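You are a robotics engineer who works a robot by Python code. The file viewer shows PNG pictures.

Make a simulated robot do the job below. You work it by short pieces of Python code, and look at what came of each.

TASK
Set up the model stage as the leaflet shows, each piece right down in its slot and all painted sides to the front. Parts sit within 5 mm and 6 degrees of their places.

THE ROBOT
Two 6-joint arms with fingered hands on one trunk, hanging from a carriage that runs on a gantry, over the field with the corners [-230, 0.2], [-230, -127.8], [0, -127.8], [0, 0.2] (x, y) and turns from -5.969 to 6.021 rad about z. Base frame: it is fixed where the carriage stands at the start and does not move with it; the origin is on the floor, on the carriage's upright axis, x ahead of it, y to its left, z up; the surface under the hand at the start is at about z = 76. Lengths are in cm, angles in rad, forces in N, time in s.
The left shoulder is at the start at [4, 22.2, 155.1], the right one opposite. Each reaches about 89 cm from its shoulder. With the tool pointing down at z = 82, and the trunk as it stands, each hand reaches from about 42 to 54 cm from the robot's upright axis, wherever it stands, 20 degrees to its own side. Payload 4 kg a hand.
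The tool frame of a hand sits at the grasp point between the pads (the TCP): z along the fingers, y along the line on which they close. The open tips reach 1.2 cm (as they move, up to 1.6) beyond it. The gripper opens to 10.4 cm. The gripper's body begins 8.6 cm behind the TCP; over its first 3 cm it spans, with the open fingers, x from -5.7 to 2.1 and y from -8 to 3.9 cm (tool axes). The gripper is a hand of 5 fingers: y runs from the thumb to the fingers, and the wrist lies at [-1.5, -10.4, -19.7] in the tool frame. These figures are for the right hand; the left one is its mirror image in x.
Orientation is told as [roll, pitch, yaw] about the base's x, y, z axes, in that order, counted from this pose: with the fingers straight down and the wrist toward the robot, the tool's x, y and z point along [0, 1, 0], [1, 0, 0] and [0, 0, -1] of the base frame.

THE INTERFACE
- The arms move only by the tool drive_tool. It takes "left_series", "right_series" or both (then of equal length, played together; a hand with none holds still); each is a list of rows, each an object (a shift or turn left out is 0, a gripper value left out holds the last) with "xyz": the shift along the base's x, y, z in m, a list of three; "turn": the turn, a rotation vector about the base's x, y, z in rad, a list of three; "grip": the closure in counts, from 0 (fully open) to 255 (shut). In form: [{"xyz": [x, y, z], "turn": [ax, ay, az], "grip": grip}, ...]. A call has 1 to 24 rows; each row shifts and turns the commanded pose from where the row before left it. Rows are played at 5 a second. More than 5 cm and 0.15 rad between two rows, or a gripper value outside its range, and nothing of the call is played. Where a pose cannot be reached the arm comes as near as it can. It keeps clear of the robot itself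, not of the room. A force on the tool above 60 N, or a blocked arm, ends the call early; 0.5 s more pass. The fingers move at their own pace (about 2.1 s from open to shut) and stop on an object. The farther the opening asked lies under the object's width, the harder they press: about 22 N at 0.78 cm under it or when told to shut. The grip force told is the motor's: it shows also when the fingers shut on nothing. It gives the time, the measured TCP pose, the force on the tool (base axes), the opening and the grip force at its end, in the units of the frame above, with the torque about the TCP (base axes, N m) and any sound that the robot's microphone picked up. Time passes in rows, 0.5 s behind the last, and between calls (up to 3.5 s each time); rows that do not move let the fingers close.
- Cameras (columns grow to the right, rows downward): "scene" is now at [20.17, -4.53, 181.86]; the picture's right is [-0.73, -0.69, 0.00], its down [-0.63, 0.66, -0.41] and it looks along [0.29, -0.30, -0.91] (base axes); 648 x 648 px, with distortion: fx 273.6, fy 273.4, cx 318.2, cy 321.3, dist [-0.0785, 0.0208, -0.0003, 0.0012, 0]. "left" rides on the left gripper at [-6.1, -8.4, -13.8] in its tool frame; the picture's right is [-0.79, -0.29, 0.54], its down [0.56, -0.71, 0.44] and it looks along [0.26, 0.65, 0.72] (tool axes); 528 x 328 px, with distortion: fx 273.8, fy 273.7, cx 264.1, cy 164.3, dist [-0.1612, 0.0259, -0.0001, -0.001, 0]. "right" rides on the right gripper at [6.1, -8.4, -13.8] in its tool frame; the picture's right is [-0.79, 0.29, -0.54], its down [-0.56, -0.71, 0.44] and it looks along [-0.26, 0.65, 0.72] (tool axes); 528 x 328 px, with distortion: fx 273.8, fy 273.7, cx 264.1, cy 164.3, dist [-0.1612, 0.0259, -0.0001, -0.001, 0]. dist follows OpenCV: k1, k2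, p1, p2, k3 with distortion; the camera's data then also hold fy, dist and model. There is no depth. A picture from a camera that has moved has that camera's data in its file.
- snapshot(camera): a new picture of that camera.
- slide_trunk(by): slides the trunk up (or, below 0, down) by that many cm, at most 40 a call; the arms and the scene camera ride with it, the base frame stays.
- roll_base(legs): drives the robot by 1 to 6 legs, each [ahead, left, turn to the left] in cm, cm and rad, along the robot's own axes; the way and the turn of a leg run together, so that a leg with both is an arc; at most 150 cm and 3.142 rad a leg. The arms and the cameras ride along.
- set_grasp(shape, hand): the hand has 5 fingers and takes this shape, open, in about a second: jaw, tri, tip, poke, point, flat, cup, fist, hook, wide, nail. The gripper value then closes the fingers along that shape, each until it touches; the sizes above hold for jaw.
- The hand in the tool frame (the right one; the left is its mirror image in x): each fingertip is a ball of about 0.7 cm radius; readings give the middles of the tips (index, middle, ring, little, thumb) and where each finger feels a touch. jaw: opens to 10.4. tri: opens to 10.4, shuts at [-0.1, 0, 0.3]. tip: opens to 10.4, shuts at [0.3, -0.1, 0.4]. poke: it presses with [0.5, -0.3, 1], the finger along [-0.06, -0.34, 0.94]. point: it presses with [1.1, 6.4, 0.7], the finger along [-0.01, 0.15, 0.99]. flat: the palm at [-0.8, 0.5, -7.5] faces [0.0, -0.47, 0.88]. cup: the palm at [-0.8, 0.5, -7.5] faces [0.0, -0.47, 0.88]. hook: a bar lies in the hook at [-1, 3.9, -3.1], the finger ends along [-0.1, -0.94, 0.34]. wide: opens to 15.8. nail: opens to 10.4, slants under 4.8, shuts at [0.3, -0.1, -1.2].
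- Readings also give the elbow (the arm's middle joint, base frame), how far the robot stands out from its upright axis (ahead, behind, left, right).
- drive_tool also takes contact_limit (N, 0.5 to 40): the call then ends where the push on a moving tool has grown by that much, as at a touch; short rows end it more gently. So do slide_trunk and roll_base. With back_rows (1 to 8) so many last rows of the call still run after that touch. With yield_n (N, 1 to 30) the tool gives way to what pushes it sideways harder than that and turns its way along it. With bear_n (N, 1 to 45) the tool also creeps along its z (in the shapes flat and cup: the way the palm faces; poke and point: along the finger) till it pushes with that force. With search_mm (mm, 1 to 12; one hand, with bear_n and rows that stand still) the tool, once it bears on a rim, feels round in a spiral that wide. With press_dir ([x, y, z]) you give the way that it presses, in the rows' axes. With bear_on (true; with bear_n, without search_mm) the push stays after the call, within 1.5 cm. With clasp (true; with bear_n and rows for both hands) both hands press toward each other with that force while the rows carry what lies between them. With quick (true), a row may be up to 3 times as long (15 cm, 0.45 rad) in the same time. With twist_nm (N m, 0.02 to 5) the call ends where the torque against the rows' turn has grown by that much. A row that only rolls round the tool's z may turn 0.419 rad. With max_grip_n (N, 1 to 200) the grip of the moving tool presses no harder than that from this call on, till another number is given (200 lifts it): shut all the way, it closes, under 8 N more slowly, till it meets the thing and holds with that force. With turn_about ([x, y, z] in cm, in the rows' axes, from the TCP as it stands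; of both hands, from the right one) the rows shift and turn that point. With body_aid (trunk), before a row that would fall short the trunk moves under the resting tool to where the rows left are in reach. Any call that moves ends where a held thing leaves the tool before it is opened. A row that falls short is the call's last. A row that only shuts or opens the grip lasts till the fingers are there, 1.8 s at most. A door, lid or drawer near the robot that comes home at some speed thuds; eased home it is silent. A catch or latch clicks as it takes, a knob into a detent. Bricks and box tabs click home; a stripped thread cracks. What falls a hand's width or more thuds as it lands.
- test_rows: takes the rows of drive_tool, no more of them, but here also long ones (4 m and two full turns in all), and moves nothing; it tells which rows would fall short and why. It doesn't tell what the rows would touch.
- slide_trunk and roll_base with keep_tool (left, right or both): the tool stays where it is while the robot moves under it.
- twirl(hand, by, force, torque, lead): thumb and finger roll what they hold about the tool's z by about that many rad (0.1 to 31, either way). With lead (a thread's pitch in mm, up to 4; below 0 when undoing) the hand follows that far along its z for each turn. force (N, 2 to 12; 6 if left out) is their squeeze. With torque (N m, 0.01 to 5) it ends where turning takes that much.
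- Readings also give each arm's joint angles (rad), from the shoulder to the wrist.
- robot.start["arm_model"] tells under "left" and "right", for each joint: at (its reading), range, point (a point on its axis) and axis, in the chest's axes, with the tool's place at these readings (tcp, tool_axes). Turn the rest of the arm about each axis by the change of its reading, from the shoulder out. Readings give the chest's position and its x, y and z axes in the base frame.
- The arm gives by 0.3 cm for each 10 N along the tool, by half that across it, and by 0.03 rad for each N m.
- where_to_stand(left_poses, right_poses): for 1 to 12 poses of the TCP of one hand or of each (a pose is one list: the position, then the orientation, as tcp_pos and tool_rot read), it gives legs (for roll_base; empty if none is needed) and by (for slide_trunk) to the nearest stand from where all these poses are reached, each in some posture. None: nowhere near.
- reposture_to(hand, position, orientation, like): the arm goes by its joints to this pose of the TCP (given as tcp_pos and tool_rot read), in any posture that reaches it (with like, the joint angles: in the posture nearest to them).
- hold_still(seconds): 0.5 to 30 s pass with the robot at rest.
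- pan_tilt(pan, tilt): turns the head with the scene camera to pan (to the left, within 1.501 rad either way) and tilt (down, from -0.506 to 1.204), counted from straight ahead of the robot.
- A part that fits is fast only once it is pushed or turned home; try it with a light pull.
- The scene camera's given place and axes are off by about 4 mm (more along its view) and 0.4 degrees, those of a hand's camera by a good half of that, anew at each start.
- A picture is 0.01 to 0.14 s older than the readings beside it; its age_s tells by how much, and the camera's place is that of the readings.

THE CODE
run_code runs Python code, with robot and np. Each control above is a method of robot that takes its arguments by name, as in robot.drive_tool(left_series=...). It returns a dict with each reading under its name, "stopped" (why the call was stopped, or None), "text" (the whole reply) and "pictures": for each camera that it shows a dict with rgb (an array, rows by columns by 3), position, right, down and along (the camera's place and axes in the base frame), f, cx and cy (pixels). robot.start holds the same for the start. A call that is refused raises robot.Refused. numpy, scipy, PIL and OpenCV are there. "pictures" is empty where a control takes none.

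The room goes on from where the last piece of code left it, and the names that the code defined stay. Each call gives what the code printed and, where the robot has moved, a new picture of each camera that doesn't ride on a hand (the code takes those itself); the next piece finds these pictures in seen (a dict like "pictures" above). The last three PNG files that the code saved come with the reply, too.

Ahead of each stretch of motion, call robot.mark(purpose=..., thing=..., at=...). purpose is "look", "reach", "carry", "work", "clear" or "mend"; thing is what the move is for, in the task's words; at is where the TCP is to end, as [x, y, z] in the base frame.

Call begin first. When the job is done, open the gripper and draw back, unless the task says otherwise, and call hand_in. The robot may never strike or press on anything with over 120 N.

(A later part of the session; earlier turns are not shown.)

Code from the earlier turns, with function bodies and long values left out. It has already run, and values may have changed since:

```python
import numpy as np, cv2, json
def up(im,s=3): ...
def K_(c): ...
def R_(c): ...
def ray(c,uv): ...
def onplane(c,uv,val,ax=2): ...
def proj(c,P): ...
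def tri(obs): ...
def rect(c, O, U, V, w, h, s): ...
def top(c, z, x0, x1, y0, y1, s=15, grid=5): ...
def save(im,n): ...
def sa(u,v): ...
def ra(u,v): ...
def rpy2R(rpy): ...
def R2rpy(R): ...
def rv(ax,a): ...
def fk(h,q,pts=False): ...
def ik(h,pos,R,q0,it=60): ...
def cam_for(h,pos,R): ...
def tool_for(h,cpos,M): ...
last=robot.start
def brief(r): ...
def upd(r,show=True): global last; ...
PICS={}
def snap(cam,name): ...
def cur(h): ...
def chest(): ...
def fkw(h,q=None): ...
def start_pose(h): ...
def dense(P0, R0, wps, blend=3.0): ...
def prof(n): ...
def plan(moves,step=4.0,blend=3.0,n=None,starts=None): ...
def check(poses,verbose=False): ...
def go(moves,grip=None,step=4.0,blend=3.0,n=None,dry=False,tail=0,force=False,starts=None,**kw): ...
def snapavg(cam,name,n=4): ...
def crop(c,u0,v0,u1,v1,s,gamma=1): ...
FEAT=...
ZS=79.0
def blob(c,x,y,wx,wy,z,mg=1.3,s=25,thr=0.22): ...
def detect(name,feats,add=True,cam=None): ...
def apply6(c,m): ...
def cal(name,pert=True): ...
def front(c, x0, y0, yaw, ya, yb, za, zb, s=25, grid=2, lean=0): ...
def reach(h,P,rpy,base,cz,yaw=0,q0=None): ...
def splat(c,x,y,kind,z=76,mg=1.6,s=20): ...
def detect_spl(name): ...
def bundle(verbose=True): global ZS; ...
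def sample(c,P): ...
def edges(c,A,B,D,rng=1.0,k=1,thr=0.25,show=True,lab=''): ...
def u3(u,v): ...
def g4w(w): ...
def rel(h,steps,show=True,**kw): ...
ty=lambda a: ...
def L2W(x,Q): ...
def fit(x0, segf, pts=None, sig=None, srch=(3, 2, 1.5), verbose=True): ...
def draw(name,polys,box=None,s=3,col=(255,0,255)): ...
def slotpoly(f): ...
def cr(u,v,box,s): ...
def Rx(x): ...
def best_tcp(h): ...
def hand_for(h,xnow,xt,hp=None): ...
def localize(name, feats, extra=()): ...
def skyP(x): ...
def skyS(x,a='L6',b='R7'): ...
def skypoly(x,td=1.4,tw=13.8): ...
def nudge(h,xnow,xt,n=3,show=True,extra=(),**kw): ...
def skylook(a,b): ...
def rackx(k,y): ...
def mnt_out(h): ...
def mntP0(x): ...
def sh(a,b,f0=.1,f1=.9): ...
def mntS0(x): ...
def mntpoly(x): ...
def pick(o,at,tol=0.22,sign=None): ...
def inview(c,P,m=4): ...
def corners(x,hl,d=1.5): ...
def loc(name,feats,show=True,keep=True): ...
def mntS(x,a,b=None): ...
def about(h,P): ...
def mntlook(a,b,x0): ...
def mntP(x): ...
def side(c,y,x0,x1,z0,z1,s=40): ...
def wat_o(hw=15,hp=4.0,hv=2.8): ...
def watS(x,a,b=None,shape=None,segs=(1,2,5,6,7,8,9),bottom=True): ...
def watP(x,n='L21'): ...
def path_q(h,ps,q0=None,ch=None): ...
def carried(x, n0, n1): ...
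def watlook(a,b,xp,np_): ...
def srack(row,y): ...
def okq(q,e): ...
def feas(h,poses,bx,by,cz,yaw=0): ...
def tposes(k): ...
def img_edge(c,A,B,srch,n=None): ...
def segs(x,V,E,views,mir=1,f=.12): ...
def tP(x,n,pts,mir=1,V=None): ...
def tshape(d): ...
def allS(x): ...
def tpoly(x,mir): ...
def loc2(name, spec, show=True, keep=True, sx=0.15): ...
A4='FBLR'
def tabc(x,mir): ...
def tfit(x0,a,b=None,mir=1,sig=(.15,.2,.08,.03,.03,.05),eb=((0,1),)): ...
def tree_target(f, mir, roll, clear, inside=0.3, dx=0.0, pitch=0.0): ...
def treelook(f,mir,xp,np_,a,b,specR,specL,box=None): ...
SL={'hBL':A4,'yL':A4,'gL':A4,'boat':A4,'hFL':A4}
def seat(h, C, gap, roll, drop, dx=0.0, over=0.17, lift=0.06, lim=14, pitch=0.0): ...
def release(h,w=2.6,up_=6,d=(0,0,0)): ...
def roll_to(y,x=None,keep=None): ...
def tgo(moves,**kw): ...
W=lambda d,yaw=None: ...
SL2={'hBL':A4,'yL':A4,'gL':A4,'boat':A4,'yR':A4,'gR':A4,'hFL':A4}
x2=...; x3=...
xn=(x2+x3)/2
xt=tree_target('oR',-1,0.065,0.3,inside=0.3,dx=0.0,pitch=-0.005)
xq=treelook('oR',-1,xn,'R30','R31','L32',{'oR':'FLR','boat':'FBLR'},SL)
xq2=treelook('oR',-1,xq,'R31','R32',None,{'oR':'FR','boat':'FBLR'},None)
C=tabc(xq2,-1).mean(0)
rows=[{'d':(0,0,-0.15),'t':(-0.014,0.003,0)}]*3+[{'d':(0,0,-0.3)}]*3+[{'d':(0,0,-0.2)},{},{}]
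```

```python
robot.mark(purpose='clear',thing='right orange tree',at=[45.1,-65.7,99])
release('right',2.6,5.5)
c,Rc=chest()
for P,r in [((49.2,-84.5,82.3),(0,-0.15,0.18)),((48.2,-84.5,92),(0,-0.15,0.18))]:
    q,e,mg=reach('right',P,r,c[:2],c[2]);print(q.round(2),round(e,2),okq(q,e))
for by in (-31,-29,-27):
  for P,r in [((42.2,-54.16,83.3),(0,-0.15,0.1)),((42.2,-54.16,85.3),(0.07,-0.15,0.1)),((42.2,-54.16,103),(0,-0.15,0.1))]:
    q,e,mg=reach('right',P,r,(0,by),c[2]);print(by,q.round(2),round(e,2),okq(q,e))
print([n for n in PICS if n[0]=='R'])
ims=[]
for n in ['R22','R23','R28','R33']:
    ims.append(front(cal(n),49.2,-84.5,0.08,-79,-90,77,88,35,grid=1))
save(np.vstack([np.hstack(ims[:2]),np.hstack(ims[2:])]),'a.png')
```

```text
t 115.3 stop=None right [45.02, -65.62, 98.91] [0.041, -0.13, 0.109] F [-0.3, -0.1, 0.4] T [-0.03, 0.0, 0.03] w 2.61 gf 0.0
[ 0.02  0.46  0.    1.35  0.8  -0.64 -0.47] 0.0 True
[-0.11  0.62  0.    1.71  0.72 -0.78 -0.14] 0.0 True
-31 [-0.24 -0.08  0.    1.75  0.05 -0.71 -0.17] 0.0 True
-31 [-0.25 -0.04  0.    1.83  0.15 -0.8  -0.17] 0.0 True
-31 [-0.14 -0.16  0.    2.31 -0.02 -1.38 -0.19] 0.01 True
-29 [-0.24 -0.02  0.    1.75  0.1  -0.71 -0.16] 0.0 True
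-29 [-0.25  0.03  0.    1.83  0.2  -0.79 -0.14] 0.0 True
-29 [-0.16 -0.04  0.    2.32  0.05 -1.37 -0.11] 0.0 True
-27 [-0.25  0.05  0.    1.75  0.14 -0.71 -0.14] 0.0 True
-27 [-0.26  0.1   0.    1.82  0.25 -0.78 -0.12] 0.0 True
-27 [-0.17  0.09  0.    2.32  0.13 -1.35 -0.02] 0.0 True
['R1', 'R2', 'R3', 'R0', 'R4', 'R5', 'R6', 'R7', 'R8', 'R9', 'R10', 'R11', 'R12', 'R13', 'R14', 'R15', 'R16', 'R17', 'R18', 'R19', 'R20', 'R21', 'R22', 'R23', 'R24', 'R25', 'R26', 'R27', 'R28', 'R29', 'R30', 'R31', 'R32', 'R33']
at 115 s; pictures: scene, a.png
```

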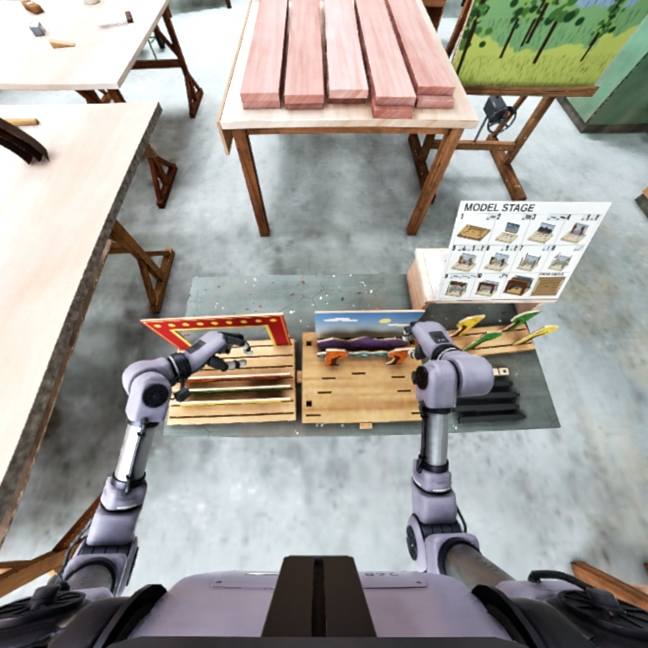

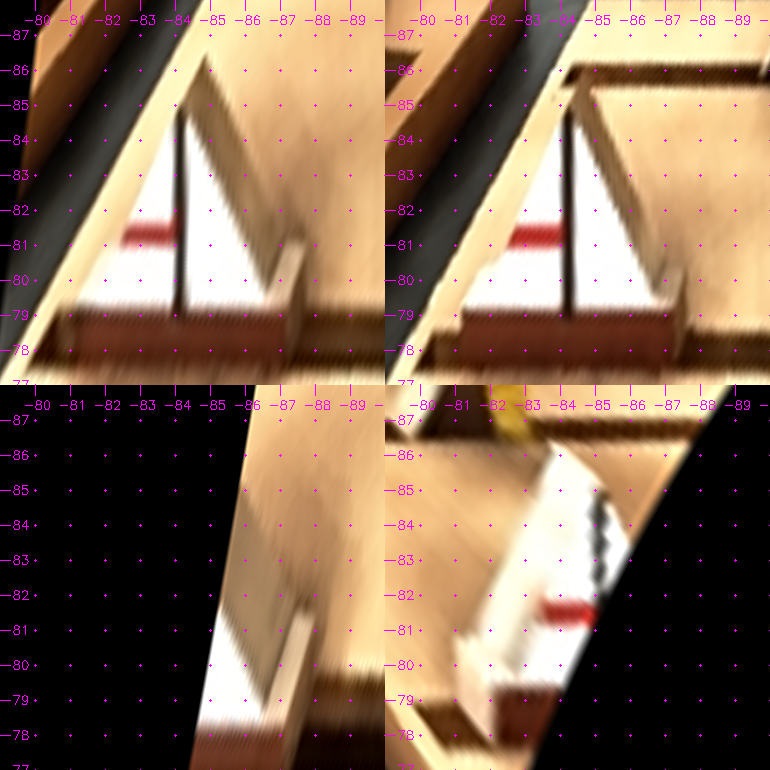

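```python
RB=rpy2R([-0.06,-0.15,0.18])
robot.mark(purpose='reach',thing='boat',at=[49.2,-84.1,81.9])
tgo({'right':[((46.0,-77,98.3),rpy2R([0,-0.14,0.14])),((48.0,-83.3,94),RB),((48.4,-83.6,89.5),RB)]},tail=1)
snapavg('right','R34',3)
save(np.array(up(PICS['R34']['rgb'],2)),'a.png')
save(front(cal('R34'),48.95,-84.5,0.08,-79,-90,77,88,60,grid=1),'b.png')
```

```text
check right n 8 min margin 0.38 max err 0.01 max dq 0.17 q_end [-0.08  0.5   0.    1.65  0.59 -0.77 -0.21]
t 117.3 stopped=None base [-0.17, -40.47, -0.017] chest [0.09, -40.56, 141.15]
 left pos [41.44, -22.76, 102.15] rot [-0.597, -0.305, -0.411] F [0.5, 0.7, -0.4] T [0.02, 0.01, 0.02] w 1.51 gf 0.1
 right pos [48.52, -83.68, 89.34] rot [-0.06, -0.15, 0.175] F [0.2, -0.2, -0.8] T [0.02, 0.03, -0.01] w 2.61 gf 0.0
  right joints allow a turn about the tool's z of: [3.316, -2.618]
  err right [ 0.12 -0.08 -0.16] [-0.    -0.    -0.005] fk [ 0.15 -0.05 -0.05]
at 117 s; pictures: scene, a.png, b.png
```

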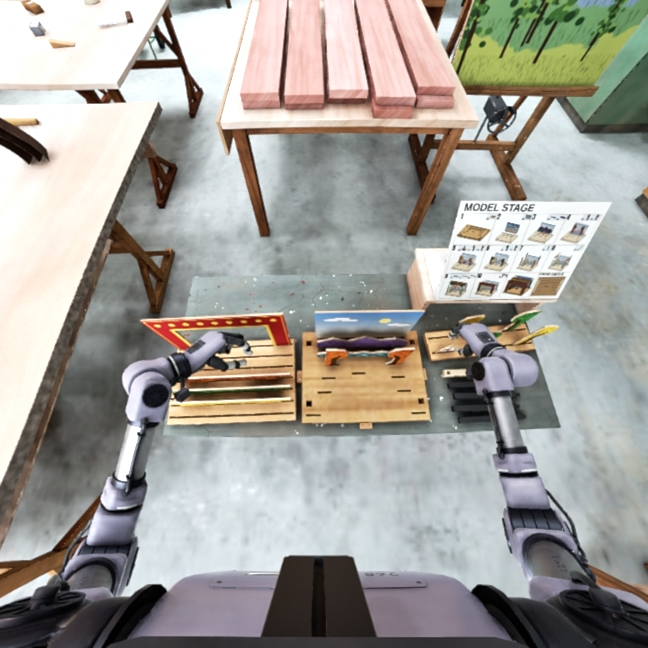

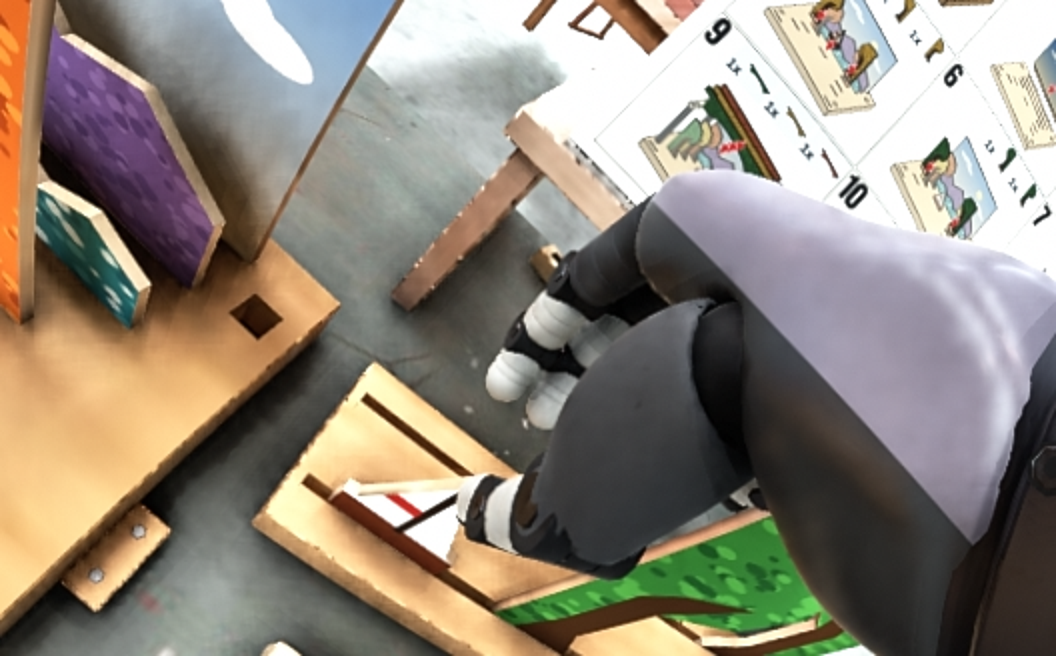

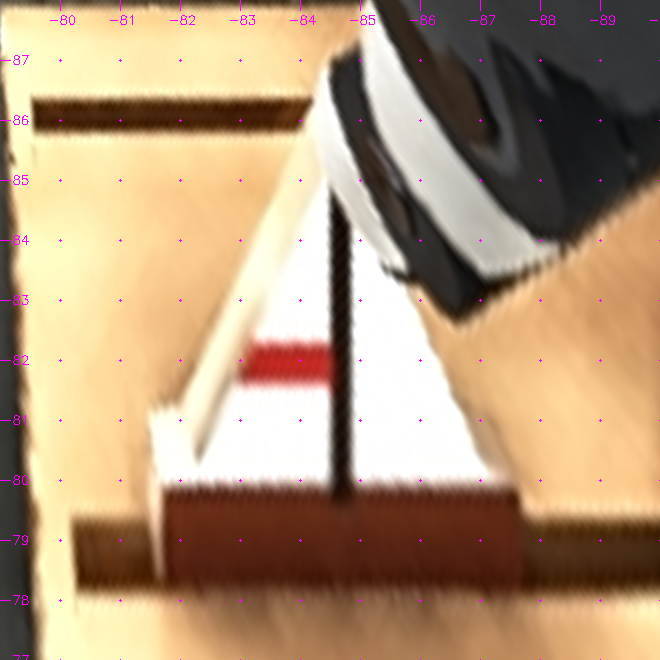

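```python
loc2('R34',{'hBR':'FBLR'})
BV=np.array([[-2.97,0],[-2.97,1.6],[2.97,1.6],[2.97,0],[-2.6,1.6],[0,7.6],[2.6,1.6],[-.15,1.7],[-.15,6],[.15,1.7],[.15,6],[-2.22,-1.48],[2.22,-1.48],[-2.22,0],[2.22,0]])
BE=[(0,1),(1,2),(2,3),(7,8),(9,10),(5,6)]
def bpoly(x):
    V=BV[[0,1,4,5,6,2,3,14,12,11,13,0]];return L2W(x,np.c_[V,-.3*np.ones(len(V))])
def btab(x):return L2W(x,[[2.22,-1.48,0],[-2.22,-1.48,0]])
xb=fit([49.3,-84.68,78.17,0,0,0.08],lambda x:segs(x,BV,BE+[(0,3)],['R34']),sig=(.2,.2,.02,.005,.03,.01))
uv=proj(cal('R34'),[49.3,-84.6,81]).round().astype(int)
save(draw('R34',[bpoly(xb)],(uv[0]-45,uv[1]-35,uv[0]+55,uv[1]+45),9),'a.png')
print(last['right_finger_tips'] if 'right_finger_tips' in last else [k for k in last])
```

```text
R34 off [-0.04  0.03 -0.01] hBRF -0.01 hBRB 0.01 hBRL 0.01 hBRR -0.01
fit [ 4.9234e+01 -8.4647e+01  7.8170e+01  4.0000e-03  2.6000e-02  7.8000e-02] 
 sd [0.018 0.025 0.02  0.006 0.011 0.006]
  res ['R34:1 0.39/0.00', 'R34:7 0.21/0.05', 'R34:1 0.12/0.00', 'R34:3 0.03/0.05', 'R34:3 -0.57/0.08', 'R34:2 -0.67/0.06', 'R34:6 -0.17/0.09']
['stopped', 'text', 't', 'left_tcp_pos', 'left_tool_rot', 'left_ft_force', 'left_wrist_torque', 'left_gripper_width', 'left_gripper_force', 'left_shape', 'left_fingertips', 'left_joint angles', 'left_elbow', 'right_tcp_pos', 'right_tool_rot', 'right_ft_force', 'right_wrist_torque', 'right_gripper_width', 'right_gripper_force', 'right_shape', 'right_fingertips', 'right_joint angles', 'right_elbow', "right joints allow a turn about the tool's z of", 'trunk travel left (down, up)', 'robot x, y, heading', 'stands out', 'chest position', 'chest axes', 'head pan, tilt', 'pictures']
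at 117 s; pictures: a.png
```

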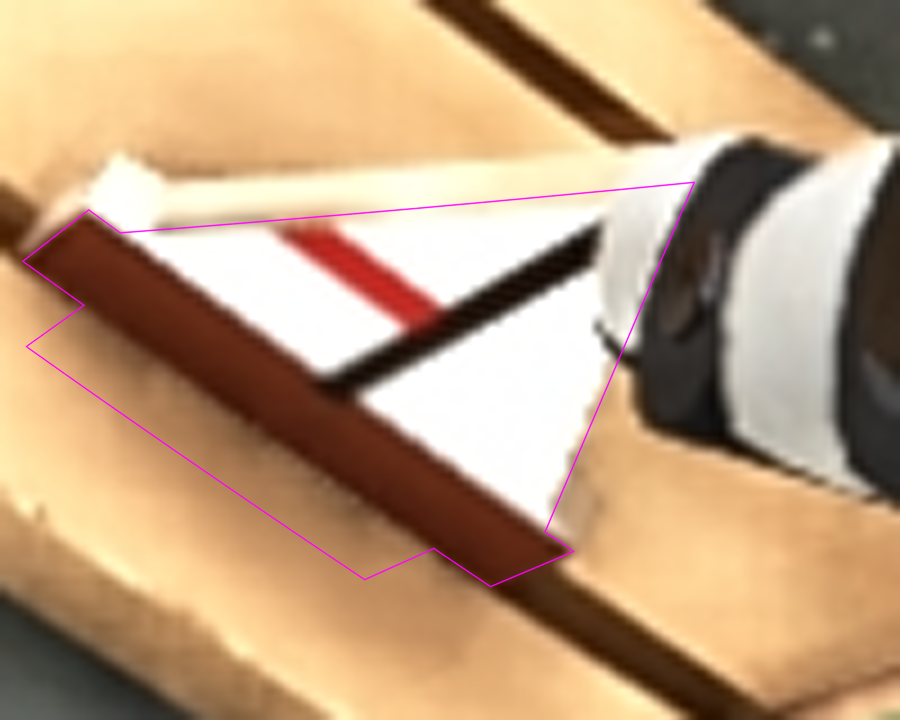

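```python
r_=tgo({'right':[((49.0,-84.3,86.8),RB),((49.25,-84.5,82.25),RB)]},step=2.0,tail=1,contact_limit=5)
if not r_['stopped']:
    rel('right',[{'g':255},{}])
    snapavg('right','R35',3)
    loc2('R35',{'hBR':'FBLR'})
    xb1=fit(xb,lambda x:segs(x,BV,BE+[(0,3)],['R35']),sig=(.2,.2,.02,.005,.03,.01))
    uv=proj(cal('R35'),[49.3,-84.6,80]).round().astype(int)
    save(draw('R35',[bpoly(xb1)],(uv[0]-70,uv[1]-60,uv[0]+80,uv[1]+60),6),'a.png')
```

```text
check right n 5 min margin 0.82 max err 0.00 max dq 0.07 q_end [ 0.02  0.42  0.    1.36  0.69 -0.63 -0.45]
t 120.7 stopped=None base [-0.17, -40.47, -0.017] chest [0.08, -40.56, 141.15]
 left pos [41.43, -22.76, 102.15] rot [-0.597, -0.305, -0.411] F [-0.5, 0.6, -0.9] T [-0.01, -0.05, 0.02] w 1.51 gf 0.0
 right pos [49.28, -84.46, 82.28] rot [-0.059, -0.151, 0.184] F [0.6, 0.5, 0.1] T [-0.01, 0.02, 0.0] w 2.61 gf 0.0
  right joints allow a turn about the tool's z of: [2.793, -1.396]
  err right [0.03 0.04 0.03] [ 0.001 -0.001  0.004] fk [-0.04  0.03  0.09]
t 122.4 stop=None right [49.26, -84.46, 82.27] [-0.061, -0.149, 0.183] F [0.1, 0.4, -0.8] T [0.03, 0.0, -0.02] w 0.15 gf 22.1
    left_mean force [-0.01, -0.28, 0.05]
    right_mean force [0.0, 0.04, 0.32]
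    right_touch [[0.69, 0.34, 0.29], [-1.06, 0.2, 0.3], None, None, [-0.1, -0.41, 0.35]]
R35 off [-0.06 -0.1  -0.04] hBRF -0.02 hBRB 0.03 hBRL 0.02 hBRR -0.01
fit [ 4.9191e+01 -8.4662e+01  7.8171e+01  4.0000e-03  6.9000e-02  7.8000e-02] 
 sd [0.02  0.022 0.02  0.005 0.012 0.008]
  res ['R35:1 -0.00/0.00', 'R35:3 0.05/0.04', 'R35:0 0.00/0.00', 'R35:0 0.00/0.00', 'R35:0 0.00/0.00', 'R35:0 0.00/0.00', 'R35:5 -0.03/0.06']
at 122 s; pictures: scene, a.png
```

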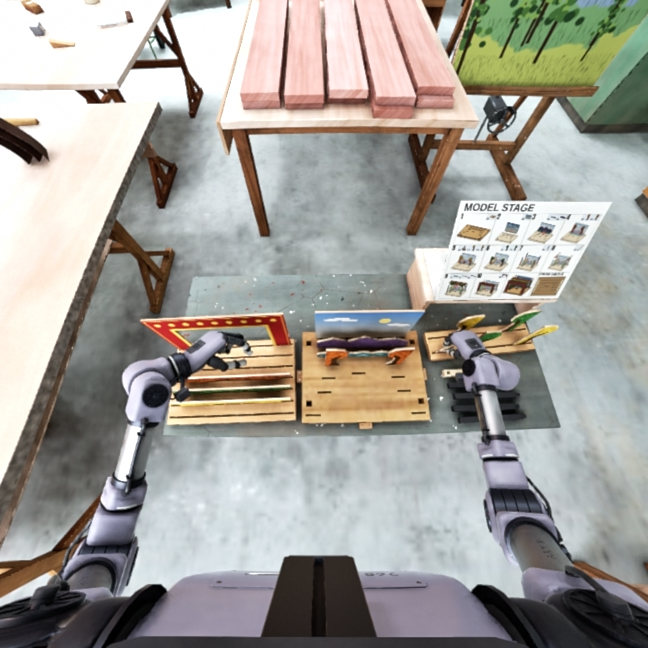

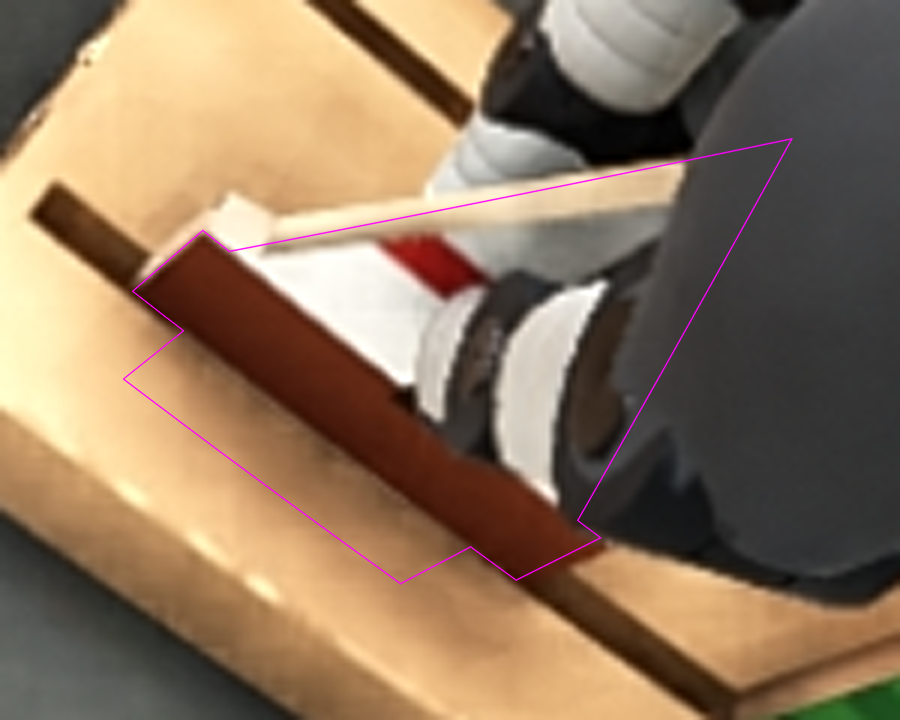

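```python
def bV(p):
    V=BV.copy();V[[1,2,4,6],1]=p[0];V[4,0]=-p[1];V[6,0]=p[1];V[5,1]=p[2];return V
xs=fit(np.r_[xb,1.65,2.6,7.6],lambda x:segs(x,bV(x[6:]),BE+[(0,3),(4,5)],['R34']),sig=(.2,.2,.02,.005,.01,.01,.1,.2,.3),verbose=False)
x0=np.r_[xb[:4],0.01,xb[5],1.68,2.5,7.5]
def sg(x):
    V=bV(x[6:]);o=segs(x,V,[(0,1),(1,2),(2,3),(0,3)],['R34','R35'])+segs(x,V,[(5,6)],['R34'])
    W=L2W(x,np.c_[V,-.3*np.ones(len(V))])
    return o+[(n,*sh(W[4],W[5],.08,.55)) for n in ('R34','R35')]
xs=fit(x0,sg,sig=(.2,.2,.02,.005,.015,.01,.1,.2,.3),srch=(2,1.5,1.2))
BV=bV(xs[6:]);xb1=xs[:6]
save(draw('R35',[bpoly(xb1)],(uv[0]-70,uv[1]-60,uv[0]+80,uv[1]+60),6),'a.png')
def slot_target(f,tabf,roll,clear,inside=0.3,dx=0.0,pitch=0.0):
    x=np.array([0,0,0,roll,pitch,0.]);t=tabf(x);lo=t[np.argmin(t[:,2])]
    ye=FEAT[f][1]+(-2.23+inside if roll>0 else 2.23-inside)
    x[:3]=np.array([FEAT[f][0]+dx,ye,ZS+clear])-lo;return x
xt=slot_target('boat',btab,0.07,0.6)
Ph,Rh=hand_for('right',xb1,xt);print(Ph,R2rpy(Rh))
P0,R0=cur('right')
robot.mark(purpose='carry',thing='boat',at=Ph.round(1).tolist())
rel('right',[{'d':(0,0,0.4)},{'d':(0,0,0.8)},{'d':(0,0,1.0)}],contact_limit=15)
tgo({'right':[((48.5,-84.0,86.5),R0),((43,-81.5,88),R0),((39.3,-77,88),Rh)]})
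roll_to(-30)
tgo({'right':[((39.3,-59,87.8),Rh),(Ph+[-0.6,-0.3,1.6],Rh),(Ph,Rh)]},tail=1,step=3.0)
snapavg('right','R36',3);snapavg('left','L33',2)
save(np.array(up(PICS['R36']['rgb'],2)),'b.png');save(np.array(up(PICS['L33']['rgb'],2)),'c.png')
```

```text
fit [ 4.9213e+01 -8.4647e+01  7.8166e+01  3.0000e-03  1.7000e-02  8.0000e-02
  1.7100e+00  2.4620e+00  7.6340e+00] 
 sd [0.015 0.018 0.02  0.005 0.01  0.005 0.032 0.04  0.202]
  res ['R34:1 0.50/0.00', 'R34:7 0.00/0.03', 'R34:1 0.02/0.00', 'R34:6 0.08/0.08', 'R35:1 -0.09/0.00', 'R35:3 0.01/0.06', 'R35:0 0.00/0.00', 'R35:5 -0.10/0.06', 'R34:2 0.06/0.15', 'R34:3 0.13/0.23', 'R35:3 -0.02/0.61']
[ 42.21660345 -54.07532797  85.42496267] [ 0.00510247 -0.17271189  0.09185051]
t 123.9 stop=None right [49.23, -84.49, 84.61] [-0.061, -0.15, 0.183] F [1.3, 1.2, -0.6] T [-0.02, 0.01, 0.0] w 0.08 gf 22.3
    right_touch [[0.67, 0.32, 0.29], [-0.95, 0.08, 0.28], None, None, [-0.11, -0.38, 0.27]]
 check right n 5 min margin 0.61 max err 0.00 max dq 0.14 q_end [-0.38  0.39  0.    1.9   0.35 -0.68  0.03]
t 125.4 stopped=None base [-0.17, -40.47, -0.017] chest [0.07, -40.57, 141.15]
 left pos [41.41, -22.76, 102.14] rot [-0.597, -0.305, -0.413] F [0.5, 0.0, -0.9] T [0.01, 0.03, 0.0] w 1.51 gf 0.1
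 right pos [39.18, -77.12, 87.95] rot [0.005, -0.169, 0.09] F [1.1, 0.1, -0.4] T [-0.02, -0.01, 0.01] w 0.08 gf 21.9
  right_touch: [[0.73, 0.33, 0.29], [-0.98, 0.1, 0.24], None, None, [-0.06, -0.43, 0.33]]
  right joints allow a turn about the tool's z of: [2.618, -2.269]
  err right [-0.12 -0.12 -0.05] [-0.     0.004 -0.002] fk [-0.01  0.01  0.04]
roll t 126.9 None [0.04, -29.9, 141.08] [1.0, 0.0, 0.0] L [41.04, -11.62, 102.21] R [39.62, -65.87, 87.92]
 check right n 6 min margin 0.35 max err 0.00 max dq 0.11 q_end [-0.26 -0.05  0.    1.83  0.07 -0.75 -0.16]
t 128.7 stopped=None base [0.11, -29.82, 0.001] chest [0.04, -29.89, 141.08]
 left pos [41.04, -11.63, 102.2] rot [-0.597, -0.306, -0.397] F [0.7, -0.3, 0.0] T [0.0, 0.0, 0.01] w 1.51 gf 0.0
 right pos [42.3, -53.98, 85.64] rot [0.005, -0.17, 0.099] F [0.0, 0.7, -0.4] T [0.02, 0.0, 0.0] w 0.08 gf 22.0
  right_touch: [[0.64, 0.3, 0.32], [-1.01, 0.09, 0.3], None, None, [-0.16, -0.38, 0.28]]
  right joints allow a turn about the tool's z of: [0.349, -2.269]
  err right [0.08 0.1  0.22] [-0.     0.003  0.007] fk [0.07 0.11 0.12]
at 129 s; pictures: scene, a.png, b.png, c.png
```

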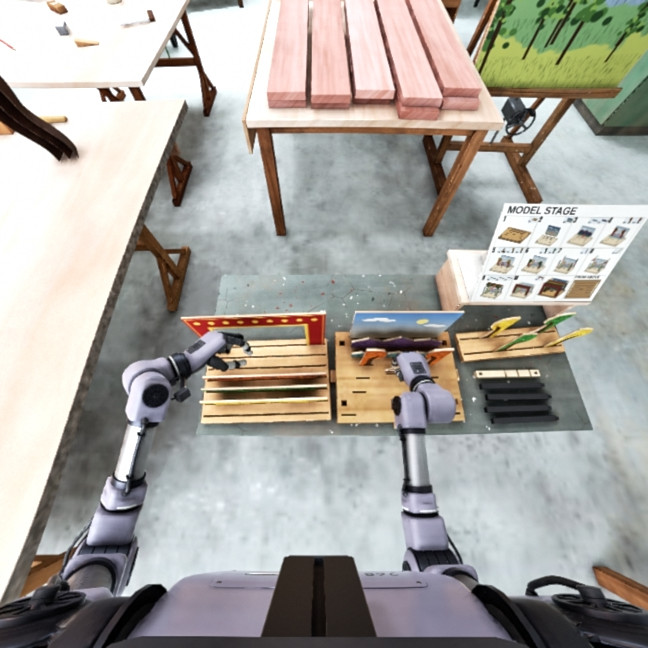

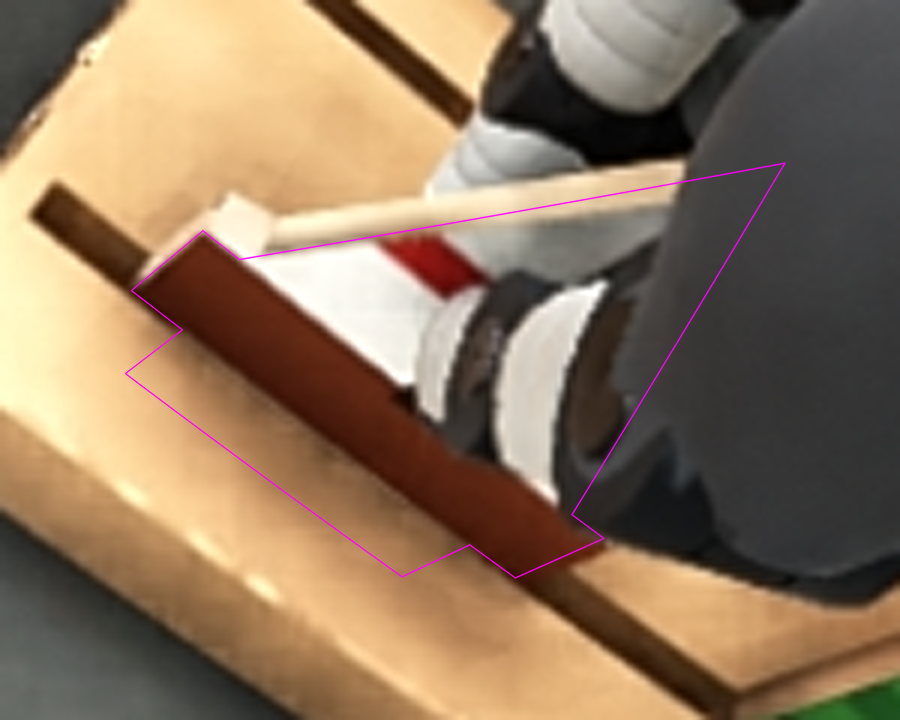

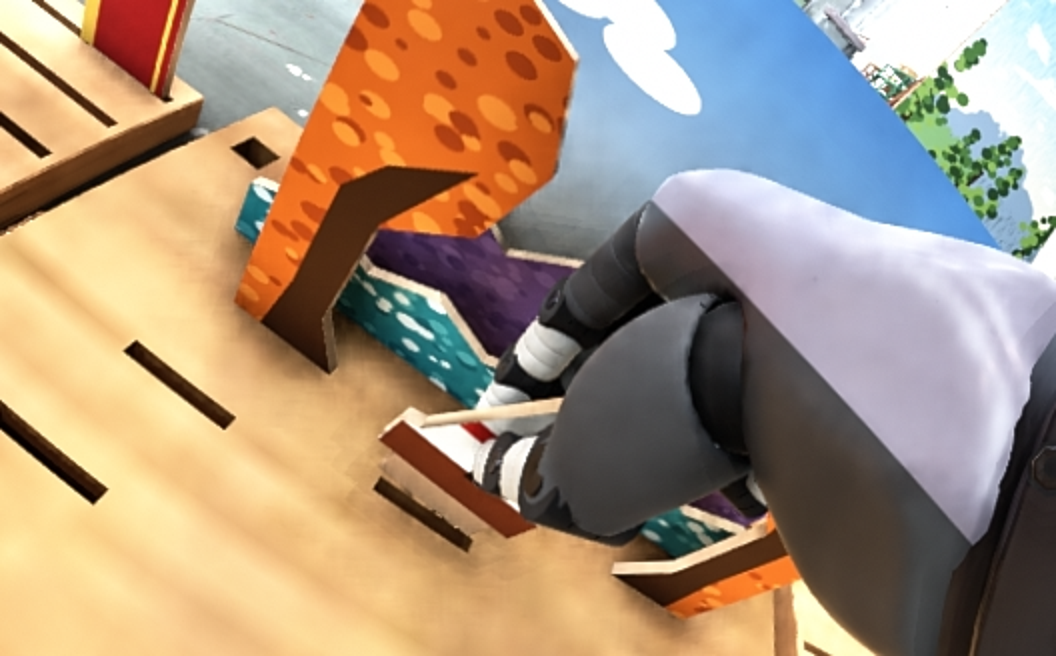

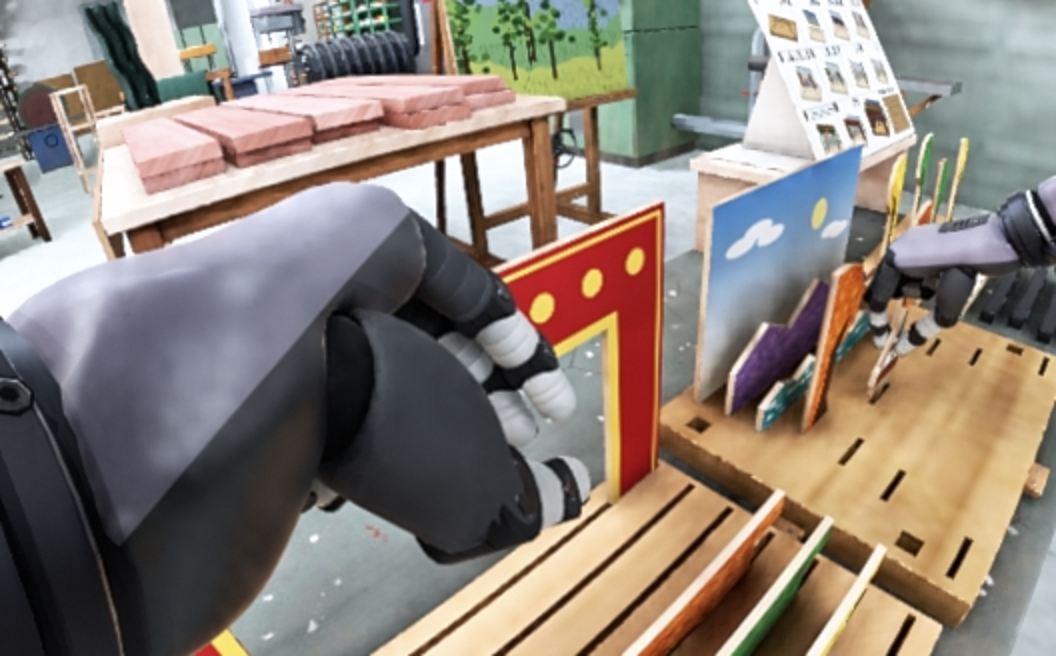

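```python
def boatlook(xp,np_,a,b=None,spec=None):
    loc2(a,spec or {'boat':'FLR','yL':'FBLR','gL':'FBR'})
    x0=carried(xp,np_,a)
    def sg(x):
        W=L2W(x,np.c_[BV,-.3*np.ones(len(BV))])
        return segs(x,BV,[(0,1),(1,2),(2,3),(0,3),(11,12)],[a])
    x=fit(x0,sg,sig=(.1,.15,.04,.03,.03,.03),srch=(2.5,1.5,1.2))
    print(x0.round(3),'tab',btab(x).round(2).tolist())
    X,Y=FEAT['boat'][:2];c=cal(a)
    edges(c,[X,Y+1.8,ZS],[X,Y-1.8,ZS],[1,0,0],0.9,k=2,thr=.1,lab='floor')
    uv=proj(c,[X,Y,ZS+1.5]).round().astype(int)
    save(draw(a,[bpoly(x),slotpoly('boat')],(uv[0]-55,uv[1]-45,uv[0]+55,uv[1]+45),8),'b.png')
    save(top(c,ZS,X-1.5,X+2.5,Y-4,Y+4,110,grid=1),'a.png')
    return x
xb2=boatlook(xb1,'R35','R36')
```

```text
R36 off [ 0.07  0.   -0.05] boatF -0.03 boatL 0.01 boatR -0.08 yLF 0.00 yLB 0.03 yLL 0.06 yLR -0.00 gLF -0.02 gLB 0.01 gLR -0.01
fit [ 4.2428e+01 -5.3814e+01  8.1382e+01  6.1000e-02  4.6000e-02  1.7000e-02] 
 sd [0.027 0.044 0.039 0.026 0.012 0.021]
  res ['R36:1 0.01/0.00', 'R36:3 -0.21/0.19', 'R36:0 0.00/0.00', 'R36:5 0.44/0.32', 'R36:6 -0.18/0.24']
[ 4.2436e+01 -5.3833e+01  8.1382e+01  6.9000e-02  5.0000e-03  3.0000e-03] tab [[42.39, -55.94, 79.77], [42.33, -51.51, 80.04]]
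floor [ 42.2 -53.3  79.1] -0.33 (30) 177,133,89>43,19,3 | -0.02 (3) 42,17,1>61,36,15 | 0.32 (25) 60,36,14>162,122,85
floor [ 42.2 -55.1  79.1] -0.47 (4) 168,124,79>91,60,32 | -0.34 (33) 168,125,82>41,18,3 | 0.32 (26) 48,25,8>156,122,89 | 0.48 (4) 97,69,43>166,128,93
at 129 s; pictures: b.png, a.png
```

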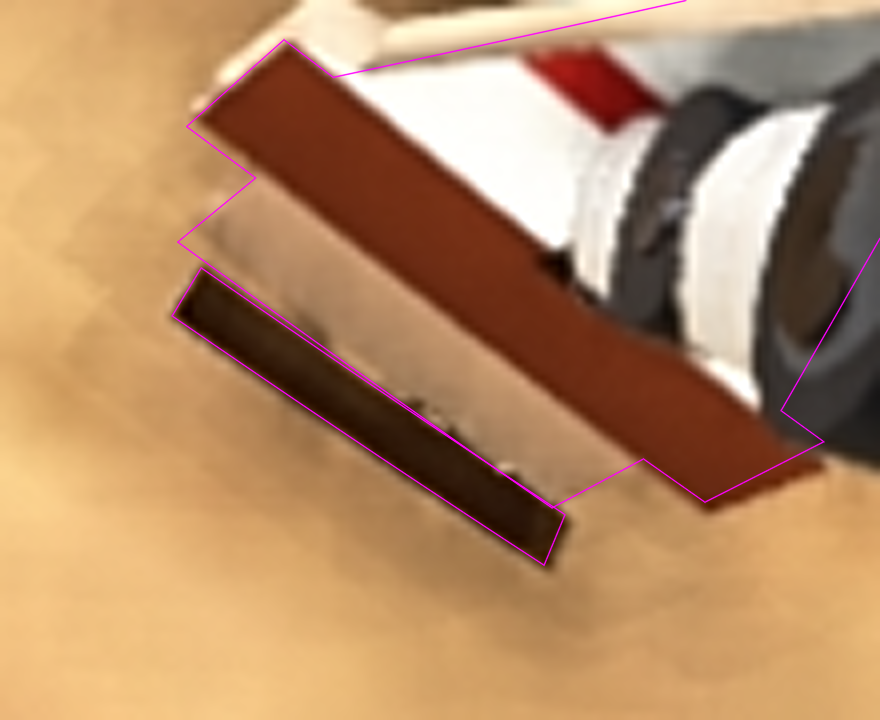

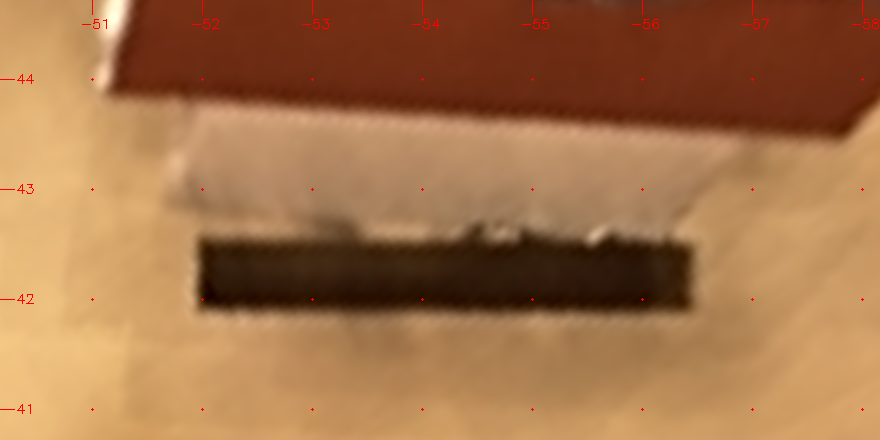

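```python
c=cal('R36');print(c['position'])
X,Y=FEAT['boat'][:2]
edges(c,[43.3,-52.2,ZS],[43.3,-56.2,ZS],[1,0,0],0.8,k=4,thr=.06,lab='floor')
def lift(c,P,z):
    P=np.array(P,float);o=c['position'];return o+(P-o)*(z-o[2])/(P[2]-o[2])
print(lift(c,[42.8,-51.72,ZS],80.04),lift(c,[42.58,-56.2,ZS],79.77),lift(c,[43.87,-51.15,ZS],81.56),lift(c,[43.48,-57.8,ZS],81.2))
im=top(c,ZS,X-1,X+2,Y-3,Y+3,160,grid=1).astype(float);save(np.clip((im-110)*2.2,0,255).astype(np.uint8),'a.png')
loc2('L33',SL)
uv=proj(cal('L33'),[X,Y,ZS+3]).round().astype(int)
save(draw('L33',[bpoly(xb2),slotpoly('boat')],(uv[0]-25,uv[1]-30,uv[0]+25,uv[1]+25),14),'b.png')
```

```text
[ 31.35625667 -49.21277476  97.80961246]
floor [ 43.3 -52.7  79.1] -0.75 (24) 79,49,22>165,123,85 | -0.60 (3) 108,74,44>167,127,90 | -0.47 (3) 166,125,87>173,132,96 | 0.30 (4) 191,145,105>153,99,67 | 0.46 (27) 203,154,114>98,37,12 | 0.65 (2) 138,82,52>107,43,18
floor [ 43.3 -53.7  79.1] -0.76 (25) 84,54,25>160,122,85 | -0.62 (2) 98,67,37>166,127,92 | -0.52 (3) 160,123,87>169,129,93 | 0.24 (4) 187,142,102>150,96,65 | 0.40 (29) 198,151,111>99,38,13 | 0.58 (2) 134,79,49>108,43,19
floor [ 43.3 -54.7  79.1] -0.75 (23) 62,36,13>149,116,84 | -0.60 (7) 87,59,34>163,126,92 | -0.28 (2) 163,126,92>183,140,101 | 0.18 (3) 189,145,104>151,97,66 | 0.34 (29) 198,151,111>97,37,13 | 0.51 (3) 151,97,66>105,42,18
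floor [ 43.3 -55.7  79.1] -0.76 (30) 68,41,18>164,128,95 | 0.10 (3) 185,141,101>169,117,84 | 0.29 (28) 197,150,110>99,38,13 | 0.45 (3) 154,101,69>106,43,19
[ 42.21663549 -51.59218988  80.04      ] [ 42.16969578 -55.94456936  79.77      ] [ 42.21624004 -50.89398504  81.56      ] [ 42.11087846 -56.83025372  81.2       ]
L33 off [0.11 0.13 0.07] hBLF 0.02 hBLB -0.01 hBLL -0.06 hBLR -0.00 yLF 0.00 yLB -0.01 yLL -0.03 yLR 0.06 gLF 0.01 gLB -0.02 gLL -0.02 gLR 0.02 boatF -0.04 boatB 0.03 boatL 0.05 boatR -0.00 hFLF 0.03 hFLB -0.03 hFLL -0.02 hFLR 0.01
at 129 s; pictures: a.png, b.png
```

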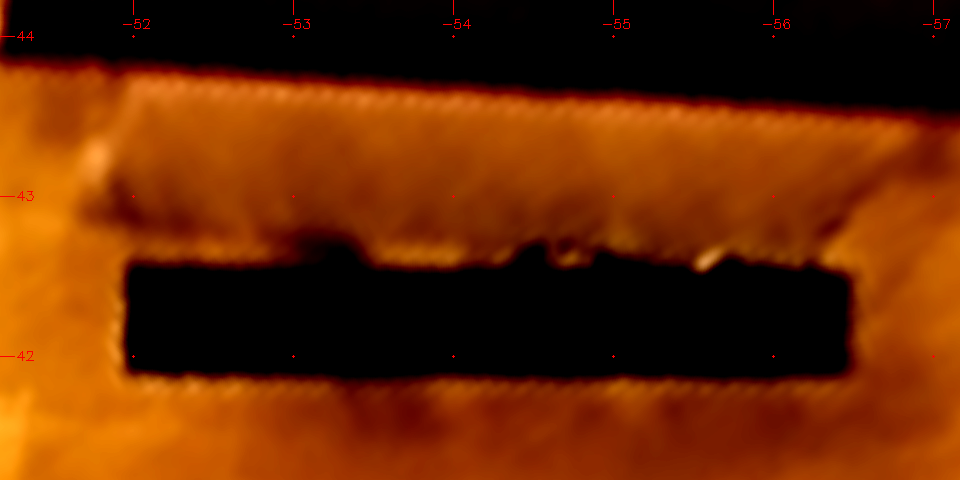

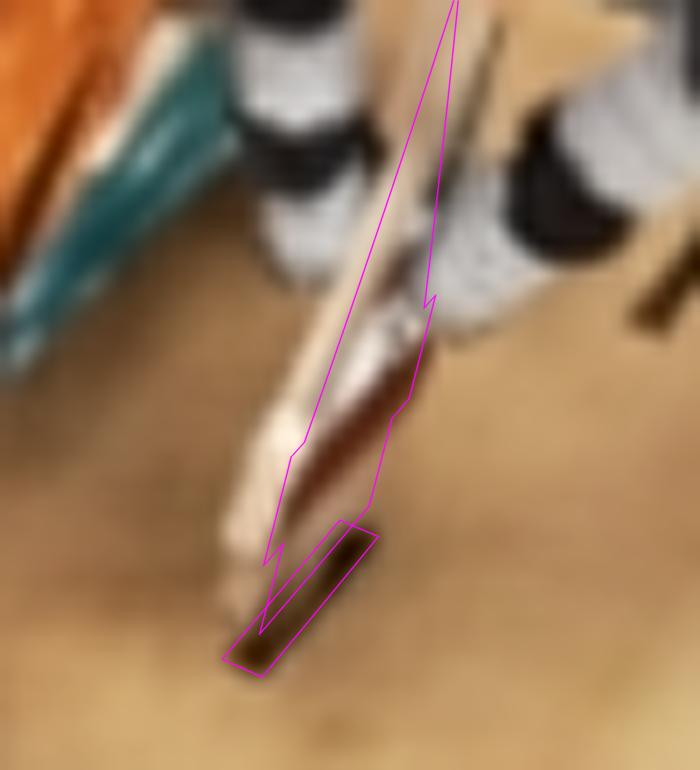

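```python
C=np.array([42.47,-55.94,79.77])
rel('right',[{'d':(-0.13,-0.1,-0.15),'t':(0,0.012,0.005)},{'d':(-0.13,-0.1,-0.15),'t':(0,0.012,0.005)},{},{'d':(0,0,-0.2)},{'d':(0,0,-0.2)},{'d':(0,0,-0.2)},{}],contact_limit=4,turn_about=about('right',C))
snapavg('right','R37',3);loc2('R37',{'yL':'FBLR','gL':'FBR'});c=cal('R37')
edges(c,[42.3,-52.2,ZS],[42.3,-56.2,ZS],[1,0,0],1.0,k=4,thr=.1,lab='floor')
save(top(c,ZS,X-1,X+2,Y-3.5,Y+3.5,140,grid=1),'a.png')
```

```text
t 130.2 stop=None right [42.2, -54.37, 84.77] [0.007, -0.149, 0.104] F [0.0, -0.2, 1.6] T [0.0, -0.02, 0.05] w 0.08 gf 21.7
    right_touch [[0.69, 0.37, 0.27], [-0.86, 0.06, 0.3], None, None, [-0.02, -0.38, 0.31]]
R37 off [-0.13 -0.12 -0.07] yLF -0.01 yLB 0.03 yLL 0.06 yLR -0.01 gLF -0.03 gLB 0.01 gLR -0.02
floor [ 42.3 -52.7  79.1] -0.39 (28) 151,112,74>73,52,34 | -0.22 (26) 77,52,29>138,109,82 | 0.56 (4) 168,128,94>145,96,67 | 0.73 (24) 182,139,104>91,35,12
floor [ 42.3 -53.7  79.1] -0.41 (23) 133,97,61>107,83,60 | -0.28 (25) 110,80,53>142,112,84 | 0.49 (4) 167,128,94>139,91,62 | 0.64 (27) 179,137,102>92,36,14
floor [ 42.3 -54.7  79.1] -0.45 (6) 122,88,54>120,93,67 | -0.32 (13) 109,78,49>136,107,79 | 0.39 (3) 162,125,91>134,86,58 | 0.56 (27) 176,135,101>91,36,14 | 0.72 (3) 134,86,58>99,40,18
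floor [ 42.3 -55.7  79.1] -0.84 (3) 151,111,69>126,92,56 | -0.38 (7) 117,84,51>135,105,77 | 0.30 (3) 153,117,85>142,96,68 | 0.48 (24) 168,128,94>87,33,12 | 0.64 (3) 129,81,55>95,38,17
at 130 s; pictures: scene, a.png
```

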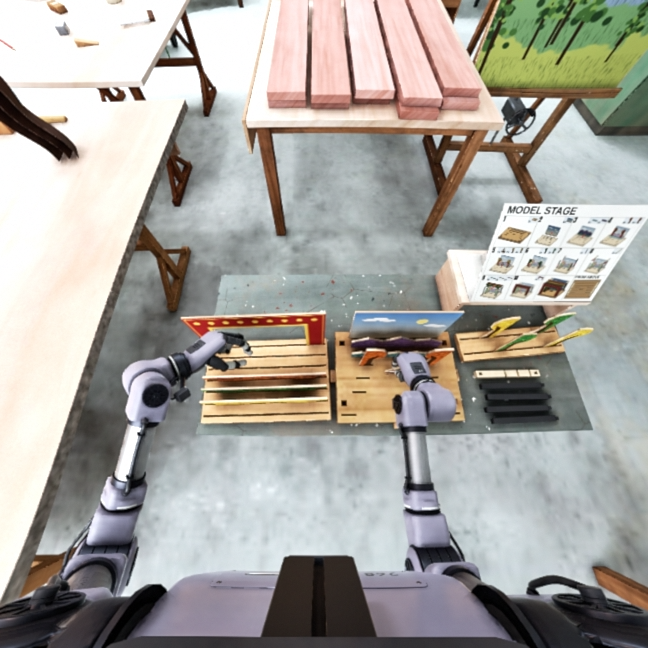

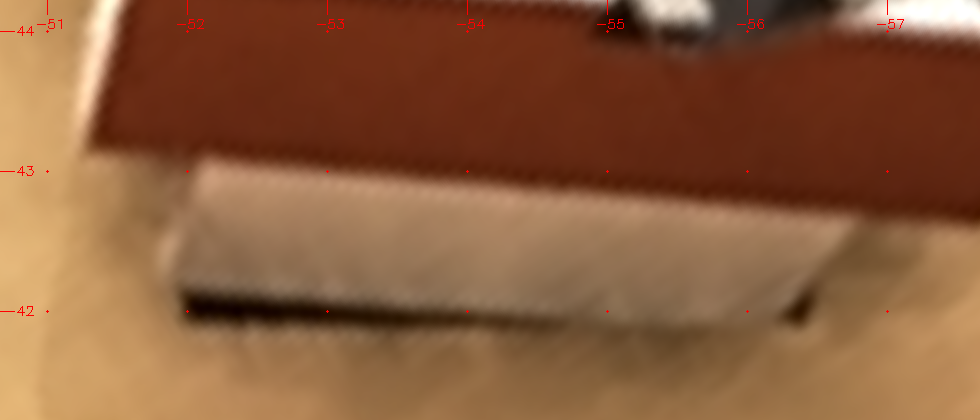

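```python
C=np.array([42.23,-56.2,78.9])
rows=[{'d':(0,-0.15,0.03),'t':(0,0,0.016)},{'d':(0,-0.15,0),'t':(0,0,0.014)},{'d':(0,0,-0.1),'t':(-0.025,0,0)},{'d':(0,0,-0.15),'t':(-0.025,0,0)},{'d':(0,0.04,-0.2),'t':(-0.02,0,0)}]+[{'d':(0,0.02,-0.28)}]*4+[{},{}]
rel('right',rows,contact_limit=12,turn_about=about('right',C))
snapavg('right','R38',3);loc2('R38',{'yL':'FBLR','gL':'FBR'});c=cal('R38')
edges(c,[42.3,-52.2,ZS],[42.3,-56.2,ZS],[1,0,0],1.0,k=4,thr=.1,lab='floor')
save(top(c,ZS,X-1,X+2,Y-3.5,Y+3.5,140,grid=1),'a.png')
```

```text
t 132.6 stop=None right [42.33, -54.06, 83.25] [-0.06, -0.136, 0.14] F [-1.1, 1.7, 6.3] T [-0.01, 0.02, -0.05] w 0.16 gf 21.9
    left_mean force [-0.26, 0.3, 0.25]
    right_mean force [-0.87, 2.05, 6.29]
    right_touch [[0.71, 0.23, 0.34], [-0.89, 0.11, 0.27], None, None, [0.05, -0.44, 0.26]]
R38 off [ 0.01  0.11 -0.01] yLF -0.01 yLB 0.02 yLL 0.04 yLR -0.01 gLF -0.02 gLB 0.02 gLR -0.04
floor [ 42.3 -52.7  79.1] -0.36 (22) 140,102,67>54,16,5 | 0.96 (52) 80,29,12>222,201,187
floor [ 42.3 -53.7  79.1] -0.36 (19) 119,84,53>54,17,6 | 0.95 (52) 83,31,14>231,211,198
floor [ 42.3 -54.7  79.1] -0.36 (20) 114,81,50>59,19,8 | 0.94 (38) 65,36,25>216,202,188
floor [ 42.3 -55.7  79.1] -0.83 (3) 142,102,62>116,82,49 | -0.37 (16) 108,76,48>59,19,8 | -0.23 (2) 92,59,38>65,23,10 | 0.68 (4) 81,31,14>76,54,43 | 0.87 (3) 84,44,29>71,60,51
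at 133 s; pictures: scene, a.png
```

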